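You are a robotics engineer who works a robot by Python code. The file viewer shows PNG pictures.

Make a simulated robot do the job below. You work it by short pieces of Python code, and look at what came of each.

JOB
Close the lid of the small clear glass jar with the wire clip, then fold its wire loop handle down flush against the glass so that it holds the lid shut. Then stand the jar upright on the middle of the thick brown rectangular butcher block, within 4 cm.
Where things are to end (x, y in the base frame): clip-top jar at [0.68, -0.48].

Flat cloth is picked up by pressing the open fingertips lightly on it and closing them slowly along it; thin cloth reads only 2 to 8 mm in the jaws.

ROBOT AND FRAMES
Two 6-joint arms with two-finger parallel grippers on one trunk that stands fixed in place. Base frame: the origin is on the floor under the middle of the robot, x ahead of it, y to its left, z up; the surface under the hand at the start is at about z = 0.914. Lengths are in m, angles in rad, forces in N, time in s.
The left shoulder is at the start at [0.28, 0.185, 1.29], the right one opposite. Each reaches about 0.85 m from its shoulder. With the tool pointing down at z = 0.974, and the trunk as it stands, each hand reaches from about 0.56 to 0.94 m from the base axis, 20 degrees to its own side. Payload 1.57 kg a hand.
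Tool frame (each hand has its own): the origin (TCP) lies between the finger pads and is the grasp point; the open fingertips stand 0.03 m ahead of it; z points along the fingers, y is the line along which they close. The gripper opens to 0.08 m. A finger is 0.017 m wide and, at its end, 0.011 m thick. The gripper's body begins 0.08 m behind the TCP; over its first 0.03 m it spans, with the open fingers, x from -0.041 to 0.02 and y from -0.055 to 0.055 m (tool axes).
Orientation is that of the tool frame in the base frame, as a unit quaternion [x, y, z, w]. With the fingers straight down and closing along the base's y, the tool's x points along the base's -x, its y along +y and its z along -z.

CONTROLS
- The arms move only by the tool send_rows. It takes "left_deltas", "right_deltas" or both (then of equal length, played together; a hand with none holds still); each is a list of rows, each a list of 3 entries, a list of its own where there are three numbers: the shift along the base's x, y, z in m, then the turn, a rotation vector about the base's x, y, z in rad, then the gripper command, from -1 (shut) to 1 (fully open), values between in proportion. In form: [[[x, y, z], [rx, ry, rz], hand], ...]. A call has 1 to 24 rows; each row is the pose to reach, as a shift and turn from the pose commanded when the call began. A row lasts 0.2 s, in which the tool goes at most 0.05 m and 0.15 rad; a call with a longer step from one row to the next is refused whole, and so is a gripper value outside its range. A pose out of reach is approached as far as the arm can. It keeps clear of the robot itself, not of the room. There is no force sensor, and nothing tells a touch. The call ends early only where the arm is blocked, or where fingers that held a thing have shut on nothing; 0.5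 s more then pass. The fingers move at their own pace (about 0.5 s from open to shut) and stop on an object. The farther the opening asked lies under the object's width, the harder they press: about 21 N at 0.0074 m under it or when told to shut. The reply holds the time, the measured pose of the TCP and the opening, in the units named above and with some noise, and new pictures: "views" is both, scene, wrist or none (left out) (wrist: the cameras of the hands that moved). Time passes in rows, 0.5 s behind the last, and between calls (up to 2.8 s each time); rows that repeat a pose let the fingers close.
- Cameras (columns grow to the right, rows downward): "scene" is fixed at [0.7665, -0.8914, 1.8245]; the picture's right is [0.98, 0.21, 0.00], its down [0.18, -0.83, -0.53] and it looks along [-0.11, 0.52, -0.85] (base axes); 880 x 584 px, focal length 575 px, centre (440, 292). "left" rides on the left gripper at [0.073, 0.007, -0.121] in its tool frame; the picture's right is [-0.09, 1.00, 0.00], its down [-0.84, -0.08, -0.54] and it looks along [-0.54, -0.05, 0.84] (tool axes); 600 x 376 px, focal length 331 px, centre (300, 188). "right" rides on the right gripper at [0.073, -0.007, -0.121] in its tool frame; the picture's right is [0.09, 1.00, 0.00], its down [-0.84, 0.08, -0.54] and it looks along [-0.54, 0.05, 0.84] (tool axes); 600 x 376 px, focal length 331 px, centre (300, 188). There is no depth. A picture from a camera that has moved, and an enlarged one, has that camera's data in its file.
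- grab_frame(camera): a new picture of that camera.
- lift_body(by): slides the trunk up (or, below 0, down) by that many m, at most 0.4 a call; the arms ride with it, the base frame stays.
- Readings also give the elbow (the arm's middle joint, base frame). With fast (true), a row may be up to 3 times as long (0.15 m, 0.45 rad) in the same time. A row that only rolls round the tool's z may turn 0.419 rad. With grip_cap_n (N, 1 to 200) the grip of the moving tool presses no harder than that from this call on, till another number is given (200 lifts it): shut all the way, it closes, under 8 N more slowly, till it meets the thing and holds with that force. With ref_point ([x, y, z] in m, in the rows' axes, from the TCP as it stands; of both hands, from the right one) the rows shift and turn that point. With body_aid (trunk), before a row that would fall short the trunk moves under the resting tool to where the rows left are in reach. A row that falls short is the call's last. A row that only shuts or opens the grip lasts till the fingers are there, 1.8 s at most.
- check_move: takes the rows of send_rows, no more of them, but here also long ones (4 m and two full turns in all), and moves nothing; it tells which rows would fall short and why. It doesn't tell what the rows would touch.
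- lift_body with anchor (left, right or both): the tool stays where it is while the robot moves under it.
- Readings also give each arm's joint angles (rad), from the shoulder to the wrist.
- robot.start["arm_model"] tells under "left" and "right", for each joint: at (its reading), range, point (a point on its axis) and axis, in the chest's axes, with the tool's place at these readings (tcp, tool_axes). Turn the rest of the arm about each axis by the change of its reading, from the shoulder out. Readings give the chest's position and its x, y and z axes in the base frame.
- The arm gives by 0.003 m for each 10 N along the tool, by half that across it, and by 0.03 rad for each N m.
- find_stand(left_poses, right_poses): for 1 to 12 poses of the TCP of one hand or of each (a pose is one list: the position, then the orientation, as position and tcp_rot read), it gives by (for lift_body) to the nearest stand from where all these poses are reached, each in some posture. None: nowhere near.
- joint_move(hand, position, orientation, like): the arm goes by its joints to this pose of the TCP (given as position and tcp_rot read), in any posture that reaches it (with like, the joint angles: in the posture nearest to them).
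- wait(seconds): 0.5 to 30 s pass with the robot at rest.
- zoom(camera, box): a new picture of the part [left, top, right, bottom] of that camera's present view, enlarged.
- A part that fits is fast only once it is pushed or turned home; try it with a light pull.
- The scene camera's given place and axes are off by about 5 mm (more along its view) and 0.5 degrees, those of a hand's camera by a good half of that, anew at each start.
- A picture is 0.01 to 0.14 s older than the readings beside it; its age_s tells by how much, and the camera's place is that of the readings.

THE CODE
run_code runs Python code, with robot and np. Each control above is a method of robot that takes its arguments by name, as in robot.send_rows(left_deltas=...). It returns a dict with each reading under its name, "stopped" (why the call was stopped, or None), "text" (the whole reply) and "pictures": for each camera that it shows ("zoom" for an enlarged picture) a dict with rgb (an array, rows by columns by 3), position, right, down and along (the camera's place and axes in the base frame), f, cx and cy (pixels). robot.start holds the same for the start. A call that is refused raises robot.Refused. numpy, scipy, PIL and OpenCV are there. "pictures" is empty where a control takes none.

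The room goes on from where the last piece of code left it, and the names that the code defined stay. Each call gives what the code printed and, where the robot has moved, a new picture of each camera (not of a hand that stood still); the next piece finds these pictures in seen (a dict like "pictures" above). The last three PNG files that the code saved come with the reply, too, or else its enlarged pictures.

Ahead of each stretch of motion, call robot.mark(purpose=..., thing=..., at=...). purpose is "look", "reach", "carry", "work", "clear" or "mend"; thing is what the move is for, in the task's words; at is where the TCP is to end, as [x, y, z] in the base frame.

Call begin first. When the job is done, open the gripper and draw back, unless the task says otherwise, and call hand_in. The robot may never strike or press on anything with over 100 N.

Request:
begin()

```text
The code runs in /workdir/runs/start0.
t: 0.0
left_position: [0.575, 0.0111, 1.2114]
left_tcp_rot: [-0.001, 1.0, 0.0, 0.001]
left_finger_gap: 0.0799
left_joint angles: [-0.532, 0.202, 0.0, 2.101, 0.0, 0.838, 0.532]
left_elbow: [0.366, 0.1346, 1.6062]
right_position: [0.4914, -0.3623, 1.2134]
right_tcp_rot: [0.0, 1.0, -0.001, 0.0]
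right_finger_gap: 0.0799
right_joint angles: [0.696, 0.019, 0.0, 2.33, 0.0, 0.792, -0.696]
right_elbow: [0.3144, -0.2101, 1.6196]
trunk travel left (down, up): [-0.885, 0.105]
chest position: [0.2808, -0.0005, 1.2894]
chest axes: [[1.0, -0.0002, -0.0001], [0.0002, 1.0, 0.0], [0.0001, 0.0, 1.0]]
at 0 s; pictures: scene, right, left
```

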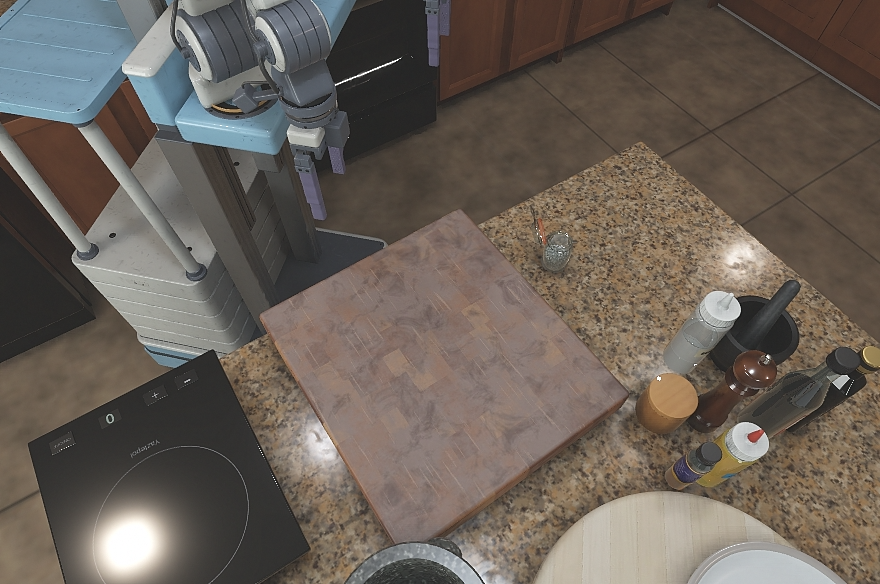

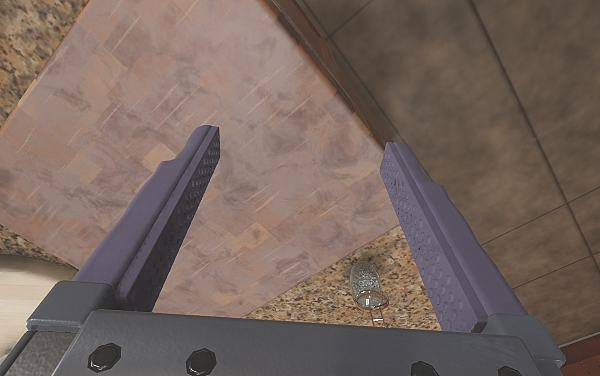

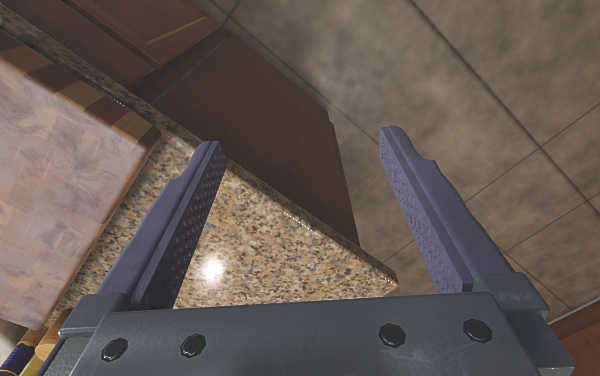

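```python
print(robot.start.keys())
for k,v in robot.start['pictures'].items():
    print(k,{a:b for a,b in v.items() if a!='rgb'})
print(robot.start['arm_model'])
z=robot.zoom(camera='scene',box=[500,190,610,290])
print({a:b for a,b in z['pictures']['zoom'].items() if a!='rgb'}, z['pictures']['zoom']['rgb'].shape)
z2=robot.zoom(camera='right',box=[325,245,415,335])
print(z2['text'])
```

```text
dict_keys(['stopped', 'text', 't', 'left_position', 'left_tcp_rot', 'left_finger_gap', 'left_joint angles', 'left_elbow', 'right_position', 'right_tcp_rot', 'right_finger_gap', 'right_joint angles', 'right_elbow', 'trunk travel left (down, up)', 'chest position', 'chest axes', 'pictures', 'arm_model'])
scene {'position': array([ 0.7665, -0.8914,  1.8245]), 'right': array([0.977 , 0.2133, 0.    ]), 'down': array([ 0.1804, -0.8261, -0.5338]), 'along': array([-0.1139,  0.5215, -0.8456]), 'f': 574.9, 'cx': 440.0, 'cy': 292.0, 'age_s': 0.094}
right {'position': array([ 0.4177, -0.3668,  1.3355]), 'right': array([-9.230e-02,  9.957e-01, -9.000e-04]), 'down': array([0.8361, 0.0779, 0.5432]), 'along': array([ 0.5409,  0.0493, -0.8397]), 'f': 330.7, 'cx': 300.0, 'cy': 188.0, 'age_s': 0.081}
left {'position': array([0.5001, 0.0192, 1.3308]), 'right': array([9.140e-02, 9.958e-01, 4.000e-04]), 'down': array([ 0.8365, -0.077 ,  0.5427]), 'along': array([ 0.5404, -0.0492, -0.8399]), 'f': 330.7, 'cx': 300.0, 'cy': 188.0, 'age_s': 0.081}
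{'left': {'at': [-0.53163, 0.20246, 0.0, 2.1012, 0.00017, 0.83723, 0.53267], 'range': [[-1.95477, 1.95477], [-0.31416, 2.70526], [0.0, 0.0], [0.03491, 2.56563], [-2.86234, 2.86234], [-2.00713, 2.00713], [-3.00197, 3.00197]], 'point': [[-0.0001, 0.185, -0.0999], [-0.0001, 0.1851, 0.0001], [0.017, 0.175, 0.0967], [0.0868, 0.1339, 0.3149], [0.167, 0.0868, 0.2789], [0.294, 0.0121, 0.1463], [0.294, 0.0121, 0.0763]], 'axis': [[-0.0001, 0.0, 1.0], [0.5069, 0.862, 0.0], [0.0, 0.0, 0.0], [0.5069, 0.862, 0.0], [-0.6407, 0.3767, 0.669], [0.5068, 0.8621, -0.0001], [-0.0006, 0.0005, 1.0]], 'slides': [False, False, False, False, False, False, False], 'tcp': [0.2941, 0.012, -0.0787], 'tool_axes': [[-1.0, -0.0012, -0.0006], [-0.0012, 1.0, -0.0005], [0.0006, -0.0005, -1.0]]}, 'right': {'at': [0.69639, 0.01972, 0.0, 2.33019, -0.00017, 0.79168, -0.69604], 'range': [[-1.95477, 1.95477], [-0.31416, 2.70526], [0.0, 0.0], [0.03491, 2.56563], [-2.86234, 2.86234], [-2.00713, 2.00713], [-3.00197, 3.00197]], 'point': [[-0.0001, -0.185, -0.0999], [-0.0001, -0.1849, 0.0001], [0.0014, -0.1862, 0.0987], [0.0321, -0.2118, 0.328], [0.1021, -0.2704, 0.2877], [0.2103, -0.3608, 0.1485], [0.2103, -0.3609, 0.0785]], 'axis': [[0.0001, 0.0, -1.0], [0.6415, 0.7672, 0.0], [0.0, 0.0, 0.0], [0.6415, 0.7672, 0.0], [0.5459, -0.4565, -0.7026], [0.6414, 0.7672, -0.0001], [0.0001, -0.0002, -1.0]], 'slides': [False, False, False, False, False, False, False], 'tcp': [0.2103, -0.3609, -0.0765], 'tool_axes': [[-1.0, 0.0002, -0.0001], [0.0002, 1.0, -0.0002], [0.0001, -0.0002, -1.0]]}}
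{'position': array([ 0.7665, -0.8914,  1.8245]), 'right': array([0.977 , 0.2133, 0.    ]), 'down': array([ 0.1804, -0.8261, -0.5338]), 'along': array([-0.1139,  0.5215, -0.8456]), 'f': 3357.6, 'cx': -231.6, 'cy': 595.7, 'age_s': 0.094} (584, 880, 3)
4.18 times; it has an f, cx and cy of its own
at 0 s; pictures: 002_zoom.png, 003_zoom.png
```

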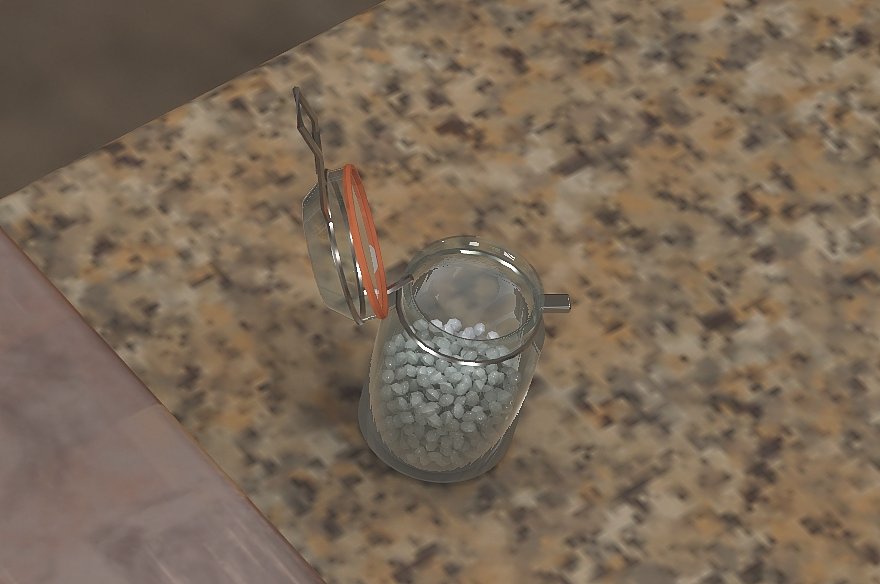

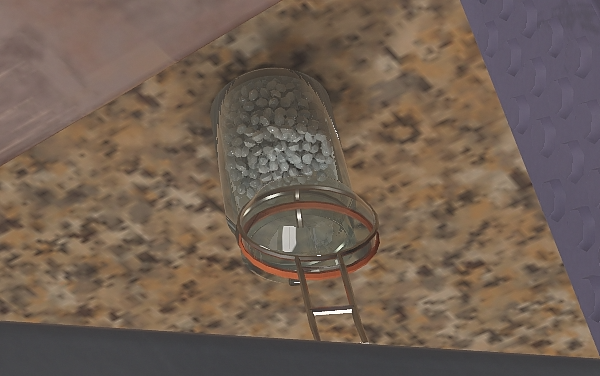

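```python
from PIL import Image
import cv2
from scipy.spatial.transform import Rotation as R
np.set_printoptions(precision=4,suppress=True)
def ray(p,u,v):
    d=p['along']+p['right']*(u-p['cx'])/p['f']+p['down']*(v-p['cy'])/p['f']
    return np.array(p['position']),d/np.linalg.norm(d)
def onz(p,u,v,z):
    o,d=ray(p,u,v); return o+d*(z-o[2])/d[2]
def proj(p,X):
    d=np.array(X)-p['position']; 
    return np.array([p['cx']+p['f']*(d@p['right'])/(d@p['along']),p['cy']+p['f']*(d@p['down'])/(d@p['along'])])
def tri(*obs):
    A=np.zeros((3,3));b=np.zeros(3)
    for p,u,v in obs:
        o,d=ray(p,u,v);M=np.eye(3)-np.outer(d,d);A+=M;b+=M@o
    X=np.linalg.solve(A,b)
    return X,[np.linalg.norm(np.cross(X-ray(p,u,v)[0],ray(p,u,v)[1])) for p,u,v in obs]
S0=z['pictures']['zoom'];R0=z2['pictures']['zoom']
S1=robot.zoom(camera='scene',box=[520,200,590,280])['pictures']['zoom']
R1=robot.zoom(camera='right',box=[335,250,405,330])['pictures']['zoom']
def big(p,name,box=None,s=2):
    im=Image.fromarray(p['rgb'])
    if box: im=im.crop(box)
    im.resize((int(im.width*s),int(im.height*s)),Image.LANCZOS).save(name)
big(S1,'a.png',(200,0,700,584),2.5);big(R1,'b.png',(150,0,450,376),3.5)
print(onz(S0,440,425,.914),onz(R0,272,115,.914))
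print(tri((S0,297,90),(R0,343,345)))
print(tri((S0,360,320),(R0,298,190)))
```

```text
[ 0.847  -0.2171  0.914 ] [ 0.8608 -0.2106  0.914 ]
(array([ 0.7788, -0.2325,  1.0824]), [np.float64(5.90279794033812e-05), np.float64(5.902797940332108e-05)])
(array([ 0.8139, -0.2284,  0.9884]), [np.float64(0.007566189433101278), np.float64(0.007566189433101256)])
at 0 s; pictures: a.png, b.png
```

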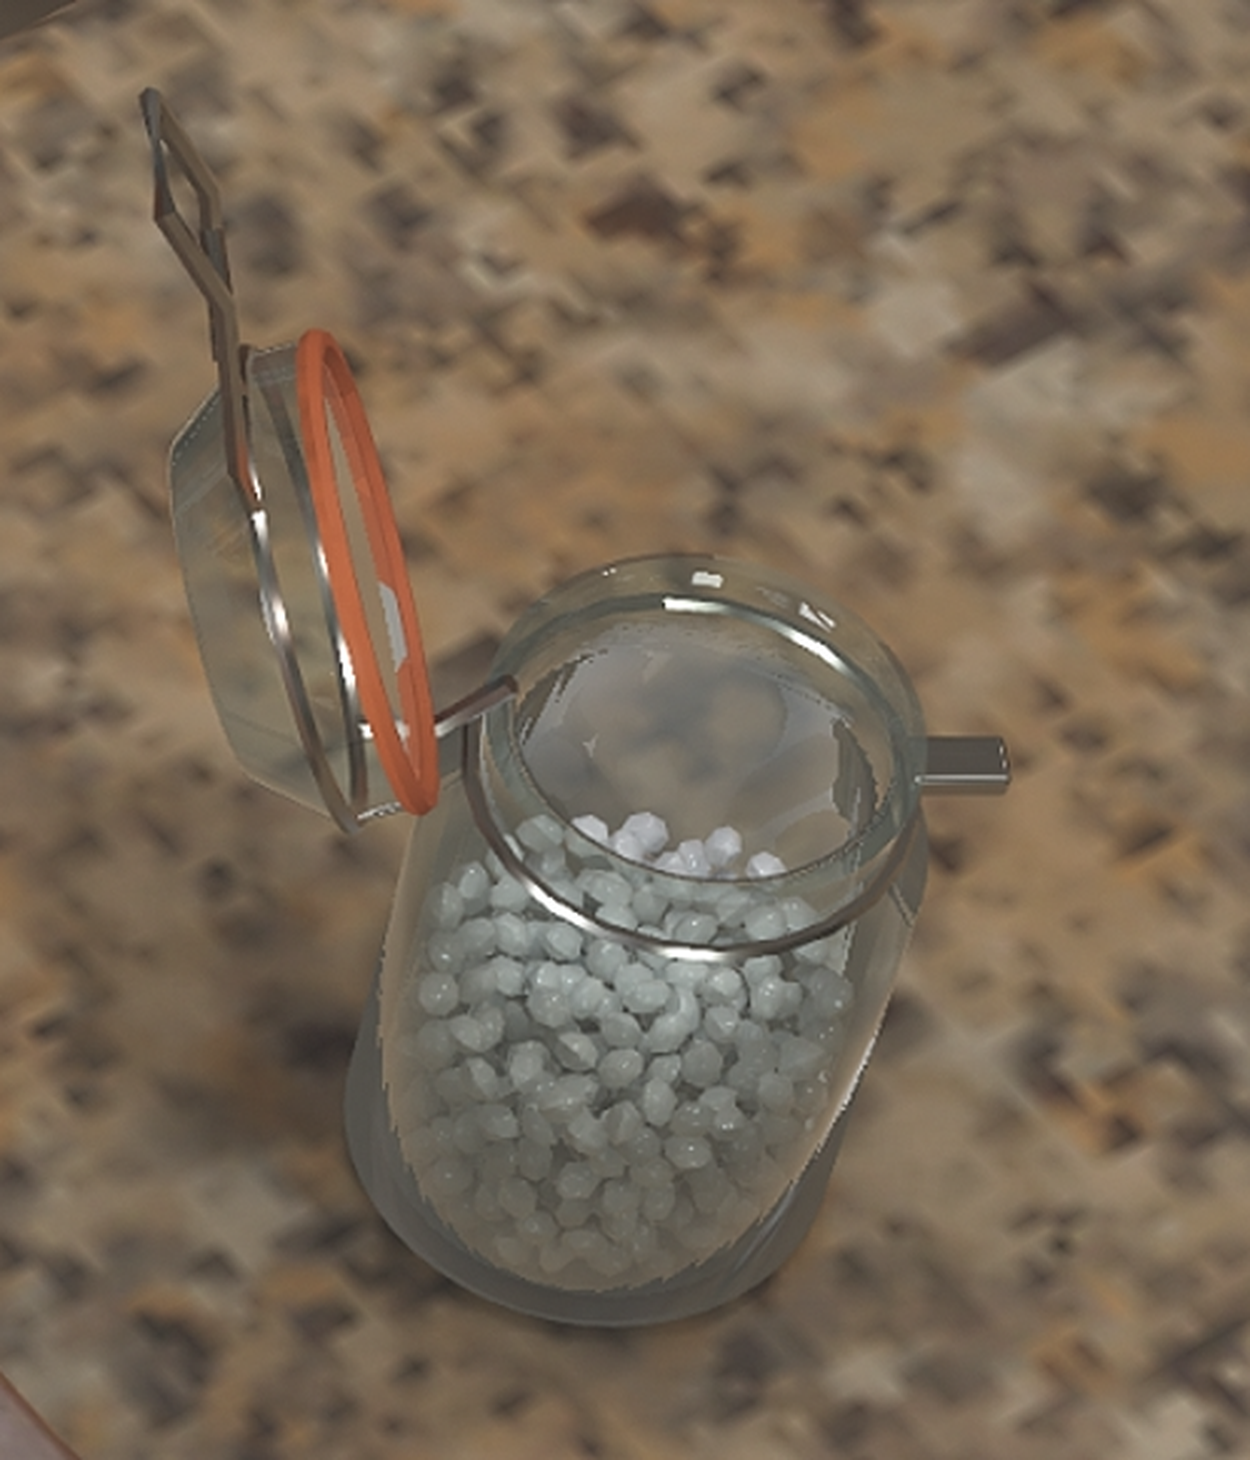

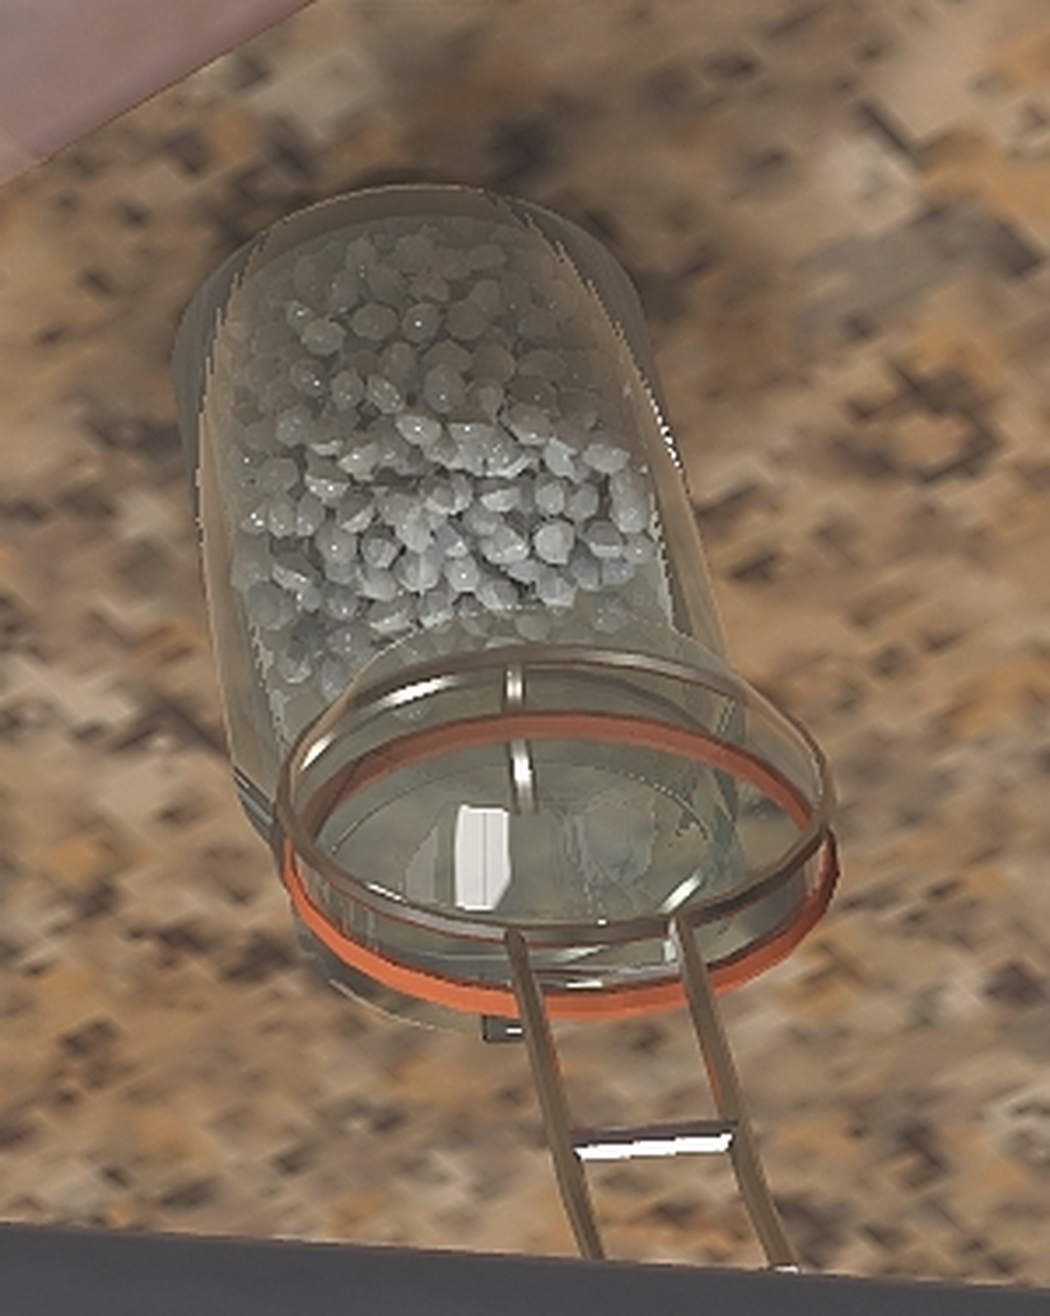

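```python
A=lambda x,y:(S1,200+x/2.5,y/2.5)
B=lambda x,y:(R1,150+x/3.5,y/3.5)
for n,a,b in [('catch tip',(1005,785),(487,1035)),('hinge root',(513,685),(525,810)),('pivot near',(240,478),(513,935)),('pivot far',(222,360),(680,920)),('cross near',(228,345),(578,1140)),('cross far',(210,230),(730,1130))]:
    print(n,tri(A(*a),B(*b)))
from scipy.optimize import least_squares
def fitcirc(obs,c0,n0,r0,fixn=False):
    def circ(x):
        c=x[:3];r=x[3]
        n=np.array(n0,float)
        if not fixn: n=R.from_rotvec([0,x[4],x[5]]).apply(n)
        e1=np.cross(n,[0.1,1,0]);e1/=np.linalg.norm(e1);e2=np.cross(n,e1)
        t=np.linspace(0,2*np.pi,1500)
        return c+r*(np.outer(np.cos(t),e1)+np.outer(np.sin(t),e2)),n
    def res(x):
        P,n=circ(x);out=[]
        for p,u,v in obs:
            o,d=ray(p,u,v);out.append(np.min(np.linalg.norm(np.cross(P-o,d),axis=1)))
        return np.array(out)*1000
    s=least_squares(res,list(c0)+[r0,0,0],diff_step=None,x_scale=[.001]*4+[.05,.05],jac='3-point')
    return s.x[:4],circ(s.x)[1],np.abs(s.fun).max()
# neck wire ring
print('neck',fitcirc([A(468,760),A(490,850),A(560,912),A(700,955),A(820,928),A(895,850),A(915,790),A(700,604),A(810,645)]+[B(525,810)],[.85,-.22,.98],[0,0,1],.022,True))
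print('gasket',fitcirc([A(318,335),A(302,400),A(330,590),A(385,760),A(422,810),A(432,720),A(400,540),A(350,380),B(290,870),B(380,970),B(580,1008),B(760,965),B(833,860),B(740,760),B(560,720),B(380,762)],[.81,-.23,1.02],[1,0,0],.022))
print('lidring',fitcirc([A(240,480),A(270,600),A(310,750),A(350,828),A(355,730),A(320,550),A(280,420),A(245,350),B(283,810),B(380,895),B(570,935),B(740,895),B(830,800),B(740,695),B(560,655),B(380,705)],[.80,-.23,1.02],[1,0,0],.022))
print('base',fitcirc([A(345,1100),A(380,1210),A(480,1298),A(610,1326),A(740,1290),A(815,1210),B(172,360),B(215,265),B(320,205),B(440,186),B(560,215),B(635,285)],[.85,-.22,.914],[0,0,1],.025,True))
SC=robot.start['pictures']['scene'];RC=robot.start['pictures']['right'];LC=robot.start['pictures']['left']
print(tri((SC,460,209),(LC,162,133)))
for zz in (.95,.96,.97):
  c=[onz(SC,*q,zz) for q in [(460,209),(629,394),(404,560),(260,315)]];print(zz,c,np.mean(c,0))
print(tri((SC,640,142),(LC,398,284)))
```

```text
catch tip (array([ 0.8762, -0.2141,  0.9858]), [np.float64(0.002851302059126553), np.float64(0.002851302059126629)])
hinge root (array([ 0.8257, -0.223 ,  0.9992]), [np.float64(0.0026656011191139644), np.float64(0.002665601119113845)])
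pivot near (array([ 0.7943, -0.2369,  1.0388]), [np.float64(0.0016369315244346417), np.float64(0.0016369315244345165)])
pivot far (array([ 0.7907, -0.2234,  1.0392]), [np.float64(0.0014902144216235819), np.float64(0.0014902144216235285)])
cross near (array([ 0.7907, -0.2372,  1.06  ]), [np.float64(0.0029635394268516407), np.float64(0.002963539426851472)])
cross far (array([ 0.7871, -0.2254,  1.0613]), [np.float64(0.002443647919249771), np.float64(0.0024436479192498583)])
neck (array([ 0.846 , -0.2079,  0.9664,  0.0226]), array([0., 0., 1.]), np.float64(0.6158147114002573))
gasket (array([ 0.8072, -0.2275,  1.0207,  0.0228]), array([0.9209, 0.3268, 0.2125]), np.float64(5.200225126933023))
lidring (array([ 0.8006, -0.229 ,  1.0185,  0.0227]), array([0.9178, 0.3243, 0.2289]), np.float64(5.805865037247444))
base (array([ 0.8455, -0.2188,  0.9256,  0.0264]), array([0., 0., 1.]), np.float64(3.6351585650516633))
(array([ 0.6463, -0.1614,  0.9585]), [np.float64(0.000887781294340463), np.float64(0.0008877812943407129)])
0.95 [array([ 0.6459, -0.1538,  0.95  ]), array([ 0.9891, -0.4775,  0.95  ]), array([ 0.6938, -0.7931,  0.95  ]), array([ 0.3503, -0.4661,  0.95  ])] [ 0.6698 -0.4726  0.95  ]
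0.96 [array([ 0.6473, -0.1623,  0.96  ]), array([ 0.9865, -0.4822,  0.96  ]), array([ 0.6946, -0.7942,  0.96  ]), array([ 0.3551, -0.4709,  0.96  ])] [ 0.6709 -0.4774  0.96  ]
0.97 [array([ 0.6487, -0.1707,  0.97  ]), array([ 0.984, -0.487,  0.97 ]), array([ 0.6955, -0.7953,  0.97  ]), array([ 0.3598, -0.4758,  0.97  ])] [ 0.672  -0.4822  0.97  ]
(array([0.9976, 0.1565, 0.9121]), [np.float64(8.648496117030828e-05), np.float64(8.648496117033113e-05)])
at 0 s; pictures: none, as the robot has not moved
```

```python
G=robot.zoom(camera='scene',box=[230,70,410,230])['pictures']['zoom']
im=G['rgb'].copy()
Rt=R.from_quat(robot.start['right_tcp_rot']);pt=np.array(robot.start['right_position'])
for q in [(0.073,-.007,-.121),(0,.04,.03),(0,-.04,.03),(.02,.055,-.08),(.02,-.055,-.08),(-.041,.055,-.08),(-.041,-.055,-.08)]:
    cv2.circle(im,tuple(int(a) for a in proj(G,pt+Rt.apply(q))),3,(255,0,0),-1)
Image.fromarray(im).resize((1320,876),Image.LANCZOS).save('a.png')
for zz in (.986,.99):
    c=onz(*A(692,780),zz);t=onz(*A(1007,765),zz);print(c,t,np.linalg.norm(t-c),np.degrees(np.arctan2(*(t-c)[1::-1])))
P=np.array([onz(*A(*q),.914) for q in [(345,1100),(380,1210),(480,1298),(610,1326),(740,1290),(815,1210)]])
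def c2(P):
    s=least_squares(lambda x:np.linalg.norm(P[:,:2]-x[:2],axis=1)-x[2],[*P[:,:2].mean(0),.025]);return s.x,np.abs(s.fun).max()
print(c2(P))
P=np.array([onz(*B(*q),.914) for q in [(215,265),(320,205),(440,186),(560,215),(635,285)]]);print(c2(P))
for zz in (.98,.985,.99):
  P=np.array([onz(*A(*q),zz) for q in [(468,760),(490,850),(560,912),(700,955),(820,928),(895,850),(915,790),(700,604),(810,645)]]);print(zz,c2(P))
print(onz(*A(160,215),1.08),onz(*A(148,92),1.08))
```

```text
[ 0.8447 -0.2238  0.986 ] [ 0.8753 -0.2152  0.986 ] 0.0317671624666003 15.700074269381888
[ 0.8444 -0.227   0.99  ] [ 0.8748 -0.2184  0.99  ] 0.03161561965220986 15.700074269382208
(array([ 0.8452, -0.2151,  0.0253]), np.float64(0.00024217647970395384))
(array([ 0.8592, -0.212 ,  0.0266]), np.float64(0.00010045703256291588))
0.98 (array([ 0.8447, -0.2187,  0.0222]), np.float64(0.0006249764521409178))
0.985 (array([ 0.8443, -0.2227,  0.0221]), np.float64(0.0006212761770710944))
0.99 (array([ 0.8438, -0.2267,  0.022 ]), np.float64(0.0006175759020091466))
[ 0.7814 -0.2441  1.08  ] [ 0.7783 -0.2296  1.08  ]
at 0 s; pictures: a.png
```

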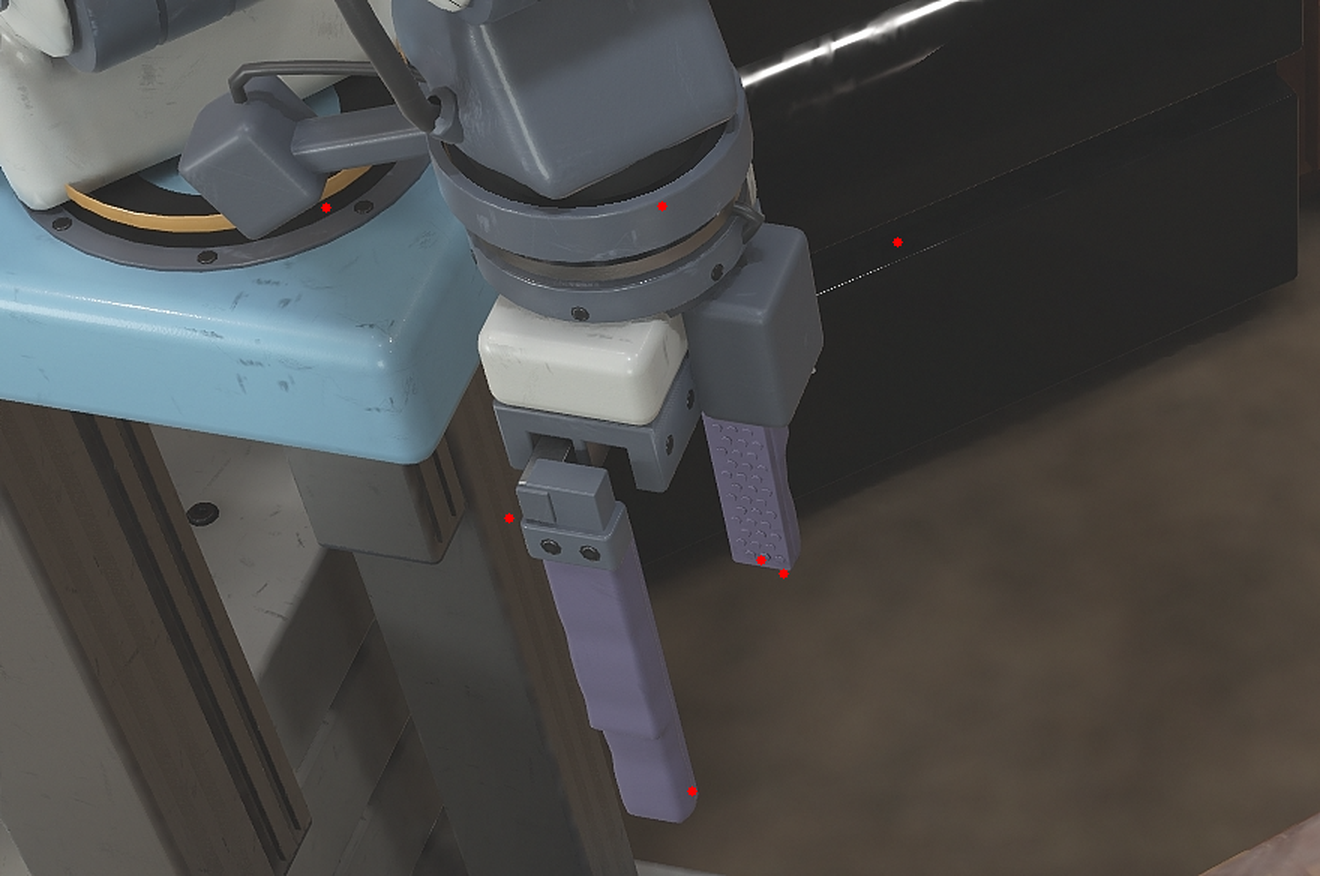

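```python
from scipy.spatial.transform import Slerp
from scipy.interpolate import PchipInterpolator
D=np.radians
R_down=R.from_quat([0,1,0,0])
def ori(az,tilt): # fingers lean by tilt (deg from straight down) toward azimuth az
    return R.from_euler('z',D(az))*R.from_euler('y',-D(tilt))*R_down
cmd={h:[np.array(robot.start[h+'_position']),R.from_quat(robot.start[h+'_tcp_rot']),1.0] for h in('left','right')}
def rows(h,poses):
    p0,r0,_=cmd[h]
    return [[list(map(float,p-p0)),list(map(float,(r*r0.inv()).as_rotvec())),float(np.clip(g,-1,1))] for p,r,g in poses]
def path(h,wps,n,ts=None,ease=.7):
    W=[tuple(cmd[h])]+list(wps);r0=W[0][1]
    X=np.array([np.r_[p,(r*r0.inv()).as_rotvec(),g] for p,r,g in W])
    if ts is None:
        d=np.maximum(np.linalg.norm(np.diff(X[:,:3],axis=0),axis=1)/.05,np.linalg.norm(np.diff(X[:,3:6],axis=0),axis=1)/.15)+1e-6
        ts=np.r_[0,np.cumsum(d)]/d.sum()
    f=PchipInterpolator(ts,X);s=np.arange(1,n+1)/n;s=(1-ease)*s+ease*(3*s*s-2*s**3)
    return [(x[:3],R.from_rotvec(x[3:6])*r0,x[6]) for x in f(np.clip(s,0,1))]
def go(left=None,right=None,check=False,**kw):
    a={}
    if left: a['left_deltas']=rows('left',left)
    if right: a['right_deltas']=rows('right',right)
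    if check:
        r=robot.check_move(**a);print(r['text']);return r
    global last
    r=robot.send_rows(**a,**kw);last=r
    for h,P in(('left',left),('right',right)):
        if P: cmd[h]=list(P[-1])
        print(h,'pos',r[h+'_position'],'err mm',(np.array(r[h+'_position'])-cmd[h][0])*1000,'rot err',(R.from_quat(r[h+'_tcp_rot'])*cmd[h][1].inv()).as_rotvec(),'gap',r[h+'_finger_gap'])
    print('t',r['t'],'stopped',r['stopped'])
    if r['stopped']: print(r['text'])
    return r
J=np.array([.852,-.215,0]);AZ=15.5
def JF(u,v,zz):
    a=D(AZ);return np.array([J[0]+u*np.cos(a)-v*np.sin(a),J[1]+u*np.sin(a)+v*np.cos(a),zz])
def tip(u,zz,t,g=-1,v=0,x=0):
    r=ori(AZ,t);return (JF(u,v,zz)-r.apply([x,0,.03]),r,g)
RL=ori(-46.5,55);zl=RL.apply([0,0,1])
Lg=JF(0,0,.94)-.017*zl
Lpre=Lg-.075*zl
PL=path('left',[(Lpre,RL,1)],14);PR=path('right',[tip(-.115,1.045,40)],14)
go(PL,PR,check=True)
go([(Lg,RL,1)]*8,[tip(-.115,1.045,40),tip(-.07,1.025,40),tip(-.03,1.05,35),tip(0,1.02,20),tip(.05,1.02,8),tip(.062,.99,4),tip(.058,.96,2),tip(.042,.956,0)],check=True)
RL2=ori(-59,55)
go([(Lg,RL,1),(Lg+[0,0,.08],RL,1),(np.array([.68,-.48,.986])-.017*RL2.apply([0,0,1]),RL2,1)],[(np.array([.5,-.55,1.2]),ori(-20,0),1)]*3,check=True)
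```

```text
left hand would fall short: row 7, 8, 9, 10, 11, 12, 13, 14 (row 7: the arm can't take that pose from this posture; short by 0.007 m and 0.017 rad; another posture of the arm reaches the last pose; with body_aid the robot looks for a place from which the rows are in reach)
every row is in reach
every row is in reach
at 0 s; pictures: scene
```

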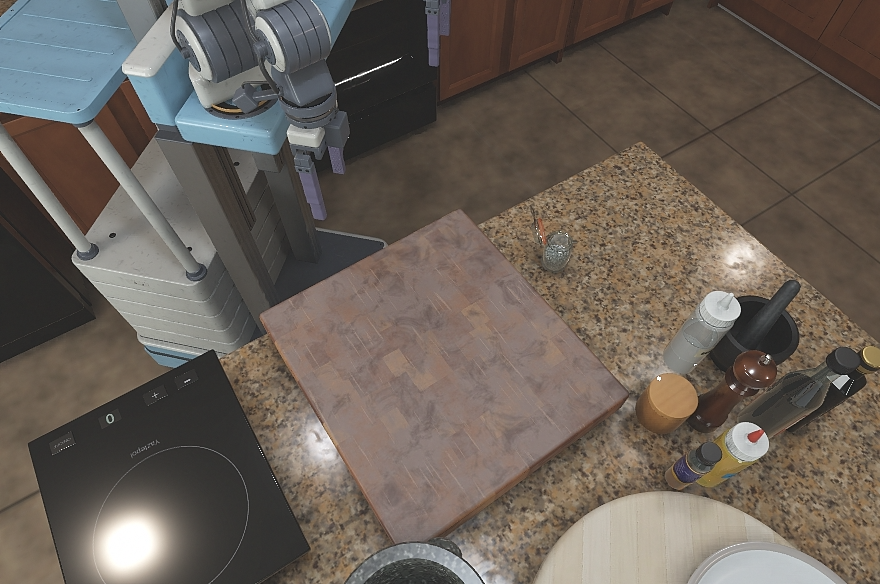

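```python
AM=robot.start['arm_model'];chest=np.array(robot.start['chest position'])
def fk(h,q,pts=False):
    m=AM[h];Rr=R.identity();t=np.zeros(3);P=[]
    for i in range(7):
        a=np.array(m['axis'][i]);p=np.array(m['point'][i]);P.append(Rr.apply(p)+t+chest)
        Ri=R.from_rotvec(a*(q[i]-m['at'][i]));t=t+Rr.apply(p-Ri.apply(p));Rr=Rr*Ri
    pos=Rr.apply(m['tcp'])+t+chest;rot=Rr*R.from_matrix(np.array(m['tool_axes']).T)
    return (pos,rot,P) if pts else (pos,rot)
idx=[0,1,3,4,5,6]
def ik(h,p,r,q0):
    q0=np.array(q0,float)
    def f(x):
        q=np.zeros(7);q[idx]=x;pp,rr=fk(h,q);return np.r_[pp-p,.3*(rr*r.inv()).as_rotvec(),1e-4*(x-q0[idx])]
    s=least_squares(f,q0[idx]);q=np.zeros(7);q[idx]=s.x;return q,np.linalg.norm(s.fun[:6])
def trace(h,P,q):
    for p,r,g in P:
        q,e=ik(h,p,r,q);print(np.round(q,2),round(e,4))
    return q
qL=np.array(robot.start['left_joint angles']);qR=np.array(robot.start['right_joint angles'])
trace('left',PL,qL);print();q=trace('right',PR,qR);print()
trace('right',[tip(-.07,1.025,40),tip(-.03,1.05,35),tip(0,1.02,20),tip(.05,1.02,8),tip(.062,.99,4),tip(.058,.96,2),tip(.042,.956,0)],q)
print()
trace('left',[(Lpre,RL,1),(Lg,RL,1),(Lg+[0,0,.08],RL,1),(np.array([.68,-.48,.986])-.017*RL2.apply([0,0,1]),RL2,1)],[-.5,1,0,1.5,0,-.2,0])
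```

```text
[-0.54  0.22  0.    2.1  -0.01  0.79  0.52] 0.0
[-0.55  0.25  0.    2.11 -0.02  0.7   0.5 ] 0.0
[-0.55  0.29  0.    2.11 -0.03  0.59  0.47] 0.0
[-0.56  0.35  0.    2.12 -0.04  0.46  0.42] 0.0
[-0.56  0.41  0.    2.12 -0.04  0.31  0.37] 0.0
[-0.56  0.5   0.    2.1  -0.02  0.14  0.28] 0.0
[-0.56  0.59  0.    2.08 -0.84 -0.02  1.02] 0.0
[-0.55  0.69  0.    2.04 -0.27 -0.17  0.37] 0.0
[-0.54  0.79  0.    1.98 -0.27 -0.31  0.3 ] 0.0
[-0.53  0.89  0.    1.91 -0.3  -0.42  0.25] 0.0
[-0.52  0.98  0.    1.83 -0.34 -0.51  0.21] 0.0
[-0.51  1.06  0.    1.76 -0.38 -0.58  0.19] 0.0
[-0.5   1.13  0.    1.69 -0.42 -0.62  0.18] 0.0
[-0.49  1.17  0.    1.64 -0.44 -0.65  0.17] 0.0

[ 0.68  0.03  0.    2.34  0.02  0.76 -0.71] 0.0
[ 0.66  0.05  0.    2.35  0.06  0.71 -0.73] 0.0
[ 0.64  0.07  0.    2.36  0.12  0.64 -0.77] 0.0
[ 0.6   0.11  0.    2.38  0.21  0.55 -0.83] 0.0
[ 0.57  0.15  0.    2.39  0.34  0.46 -0.94] 0.0
[ 0.53  0.21  0.    2.4   0.54  0.37 -1.13] 0.0
[ 0.5   0.27  0.    2.4   0.86  0.29 -1.44] 0.0
[ 0.46  0.34  0.    2.4   1.32  0.26 -1.89] 0.0
[ 0.43  0.42  0.    2.39  1.75  0.29 -2.32] 0.0
[ 0.4   0.49  0.    2.37  2.04  0.35 -2.6 ] 0.0
[ 0.38  0.55  0.    2.35  2.21  0.42 -2.77] 0.0
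[ 0.36  0.61  0.    2.32  2.31  0.49 -2.87] 0.0
[ 0.34  0.66  0.    2.3   2.36  0.53 -2.93] 0.0
[ 0.33  0.69  0.    2.29  2.39  0.56 -2.96] 0.0

[ 0.26  0.79  0.    2.13  2.42  0.51 -2.91] 0.0
[ 0.19  0.75  0.    1.94  1.97  0.28 -2.37] 0.0
[ 0.11  0.9   0.    1.56  0.36  0.37 -0.69] 0.0
[ 0.04  1.16  0.    0.93  0.05  0.92 -0.34] 0.0
[ 0.03  1.38  0.    0.56  0.02  1.14 -0.31] 0.0
[ 0.03  1.54  0.    0.33  0.01  1.24 -0.3 ] 0.0
[ 0.03  1.45  0.    0.53  0.    1.16 -0.3 ] 0.0

[-0.49  1.17  0.    1.64 -0.44 -0.65  0.17] 0.0
[-0.53  1.39  0.    1.24 -0.51 -0.48  0.3 ] 0.0
[-0.53  1.17  0.    1.4  -0.57 -0.43  0.37] 0.0
[-1.03  1.48  0.    0.79 -0.   -0.08  0.  ] 0.0
at 0 s; pictures: none, as the robot has not moved
```

```python
def jpath(h,q0,q1,end,n,ease=.7,g0=None):
    s=np.arange(1,n+1)/n;s=(1-ease)*s+ease*(3*s*s-2*s**3)
    p0,r0=fk(h,q0);dp=cmd[h][0]-p0;g0=cmd[h][2];out=[]
    for k in s:
        p,r=fk(h,q0+(q1-q0)*k);out.append((p+dp*(1-k),r,g0+(end[2]-g0)*k))
    out[-1]=end;return out
qL1,_=ik('left',Lpre,RL,[-.5,1,0,1.5,0,-.2,0])
PL=jpath('left',qL,qL1,(Lpre,RL,1),14)
print(np.array([p for p,_,_ in PL]))
PR=path('right',[tip(-.095,1.035,20)],14)
PR=[(p,r,float(g)) for (p,r,_),g in zip(PR,[1,1,.7,.4,.1,-.2,-.5,-1,-1,-1,-1,-1,-1,-1])]
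q=trace('right',PR,qR)
trace('right',[tip(-.07,1.02,22),tip(-.03,1.05,20),tip(0,1.02,15)],q)
go(PL,PR,check=True)
```

```text
[[ 0.5883  0.0064  1.2045]
 [ 0.6088 -0.0013  1.1935]
 [ 0.6347 -0.0116  1.1791]
 [ 0.6637 -0.0243  1.162 ]
 [ 0.6936 -0.0391  1.1428]
 [ 0.7222 -0.0555  1.1221]
 [ 0.7476 -0.0731  1.1006]
 [ 0.7685 -0.0909  1.0792]
 [ 0.7839 -0.1081  1.0586]
 [ 0.7941 -0.1239  1.0396]
 [ 0.7994 -0.1373  1.023 ]
 [ 0.8013 -0.148   1.0093]
 [ 0.801  -0.1557  0.9991]
 [ 0.8001 -0.1603  0.9928]]
[ 0.67  0.04  0.    2.33  0.01  0.77 -0.69] 0.0
[ 0.64  0.06  0.    2.33  0.03  0.73 -0.68] 0.0
[ 0.6   0.1   0.    2.32  0.05  0.68 -0.68] 0.0
[ 0.55  0.15  0.    2.32  0.09  0.62 -0.67] 0.0
[ 0.49  0.21  0.    2.3   0.13  0.55 -0.68] 0.0
[ 0.44  0.27  0.    2.28  0.18  0.49 -0.7 ] 0.0
[ 0.39  0.34  0.    2.25  0.24  0.42 -0.74] 0.0
[ 0.35  0.41  0.    2.21  0.31  0.37 -0.79] 0.0
[ 0.31  0.47  0.    2.16  0.39  0.32 -0.85] 0.0
[ 0.27  0.54  0.    2.12  0.49  0.28 -0.93] 0.0
[ 0.24  0.59  0.    2.07  0.58  0.26 -1.02] 0.0
[ 0.22  0.64  0.    2.03  0.67  0.24 -1.1 ] 0.0
[ 0.21  0.68  0.    1.99  0.73  0.23 -1.16] 0.0
[ 0.2   0.7   0.    1.97  0.78  0.22 -1.21] 0.0
[ 0.18  0.77  0.    1.9   0.94  0.2  -1.35] 0.0
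[ 0.13  0.78  0.    1.7   0.39  0.36 -0.75] 0.0
[ 0.09  0.94  0.    1.46  0.19  0.51 -0.52] 0.0
every row is in reach
at 0 s; pictures: scene
```

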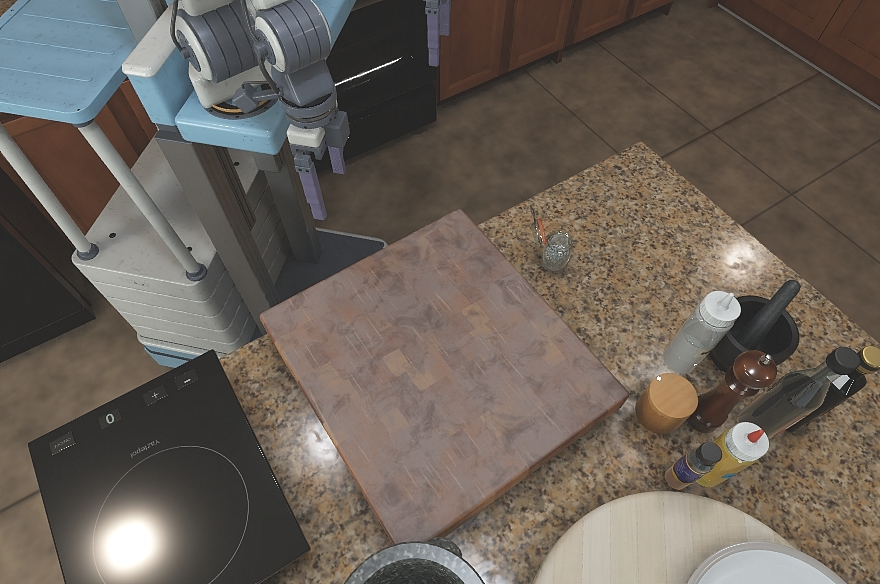

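```python
from scipy.spatial import cKDTree
def box(x,y,zr,s=.003):
    g=[np.linspace(a,b,max(2,int((b-a)/s)+1)) for a,b in(x,y,zr)]
    return np.array(np.meshgrid(*g)).reshape(3,-1).T
def hand(p,r,g):
    w=(g+1)*.02
    P=[box((-.0085,.0085),(w,w+.012),(-.01,.03)),box((-.0085,.0085),(-w-.012,-w),(-.01,.03)),box((-.011,.011),(w,w+.015),(-.08,-.01)),box((-.011,.011),(-w-.015,-w),(-.08,-.01)),
       box((-.02,.02),(-max(.04,w+.015),max(.04,w+.015)),(-.13,-.08),.005),box((-.041,-.02),(-.025,.025),(-.14,-.08),.005),box((-.045,.045),(-.045,.045),(-.27,-.13),.01),box((.065,.102),(-.025,.025),(-.157,-.118),.006)]
    return p+r.apply(np.vstack(P))
def lidcloud(phi=103):
    P=box((-.023,.023),(-.023,.023),(0,.016),.002);P=P[np.hypot(P[:,0],P[:,1])<=.0235]
    P=np.vstack([P,box((.023,.067),(-.008,.008),(.007,.015),.002)])
    a=D(phi);u=-.044+P[:,0]*np.cos(a)-P[:,2]*np.sin(a);zz=1.018+P[:,0]*np.sin(a)+P[:,2]*np.cos(a)
    return np.array([JF(*q) for q in zip(u,P[:,1],zz)])
T=cKDTree(lidcloud());mins=[]
for l,r_ in zip(PL,PR):
    a,b=hand(*l),hand(*r_);mins.append([T.query(a)[0].min(),T.query(b)[0].min(),cKDTree(a).query(b)[0].min(),a[:,2].min()])
print(np.array(mins))
if np.array(mins)[:,:3].min()>.012:
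    robot.mark(purpose='reach',thing='clip-top jar',at=[float(a) for a in Lg])
    go(PL,PR)
```

```text
[[0.2738 0.2991 0.2599 1.1739]
 [0.2516 0.2835 0.249  1.1621]
 [0.2236 0.2645 0.2408 1.1468]
 [0.1922 0.2416 0.2256 1.129 ]
 [0.1597 0.2157 0.2077 1.1094]
 [0.1286 0.1877 0.1884 1.0888]
 [0.1015 0.1589 0.1696 1.0679]
 [0.0759 0.1306 0.1513 1.0474]
 [0.0491 0.1029 0.1309 1.028 ]
 [0.0275 0.0784 0.104  1.0105]
 [0.0134 0.0588 0.0784 0.9954]
 [0.0093 0.0426 0.0586 0.9832]
 [0.0128 0.0303 0.0469 0.9741]
 [0.0158 0.0223 0.0422 0.9686]]
at 0 s; pictures: none, as the robot has not moved
```

```python
Lpre=Lg-.095*zl
qL1,_=ik('left',Lpre,RL,[-.5,1,0,1.5,0,-.2,0])
PL=jpath('left',qL,qL1,(Lpre,RL,1),14)
m=min(T.query(hand(*l))[0].min() for l in PL);print(m)
c=go(PL,PR,check=True)
if m>.015 and c['text'].startswith('every'):
    robot.mark(purpose='reach',thing='clip-top jar',at=[float(a) for a in Lg])
    go(PL,PR)
```

```text
0.0197524168020441
every row is in reach
left pos [0.7881, -0.1482, 1.0039] err mm [-0.7469  0.2505 -0.3406] rot err [ 0.003  -0.0008 -0.0004] gap 0.0799
right pos [0.7496, -0.2421, 1.063] err mm [-0.9677  1.0297 -0.1908] rot err [ 0.0038  0.0027 -0.0049] gap 0.0
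t 3.5 stopped None
at 4 s; pictures: scene, right, left
```

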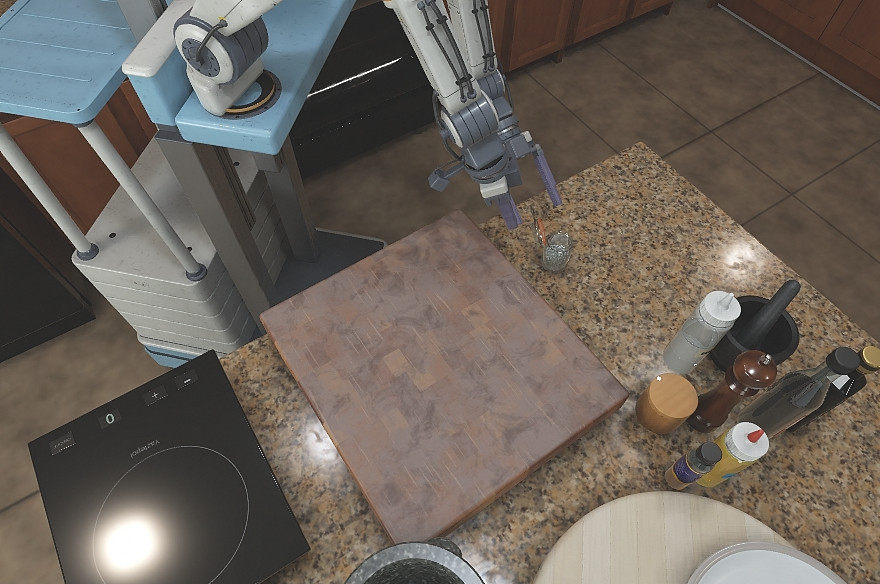

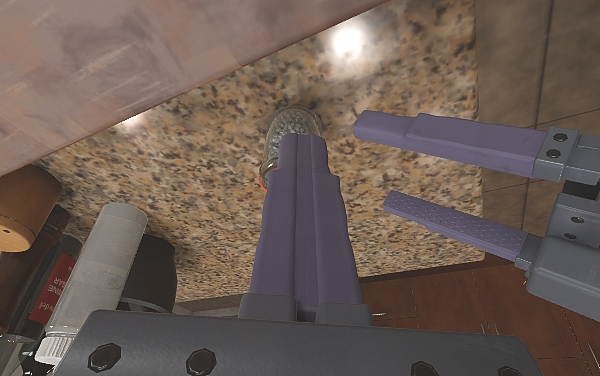

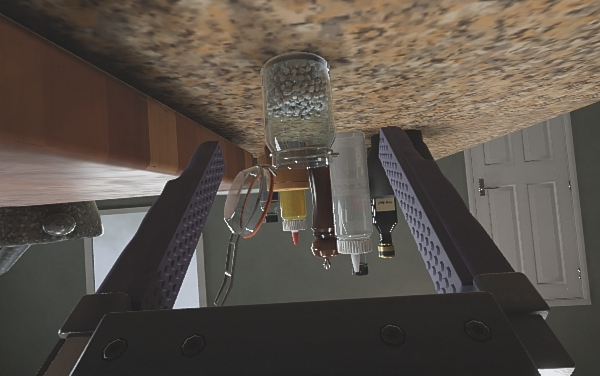

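```python
L2=robot.zoom(camera='left',box=[215,45,385,185])['pictures']['zoom']
L3=robot.zoom(camera='left',box=[170,150,340,315])['pictures']['zoom']
R2=robot.zoom(camera='right',box=[230,90,380,200])['pictures']['zoom']
big(L2,'a.png',None,2.5);big(L3,'b.png',None,2.5);big(R2,'c.png',None,2.5)
print(L2['position'],R2['position'])
```

```text
[ 0.6947 -0.0399  1.0137] [ 0.6469 -0.2776  1.1521]
at 4 s; pictures: a.png, b.png, c.png
```

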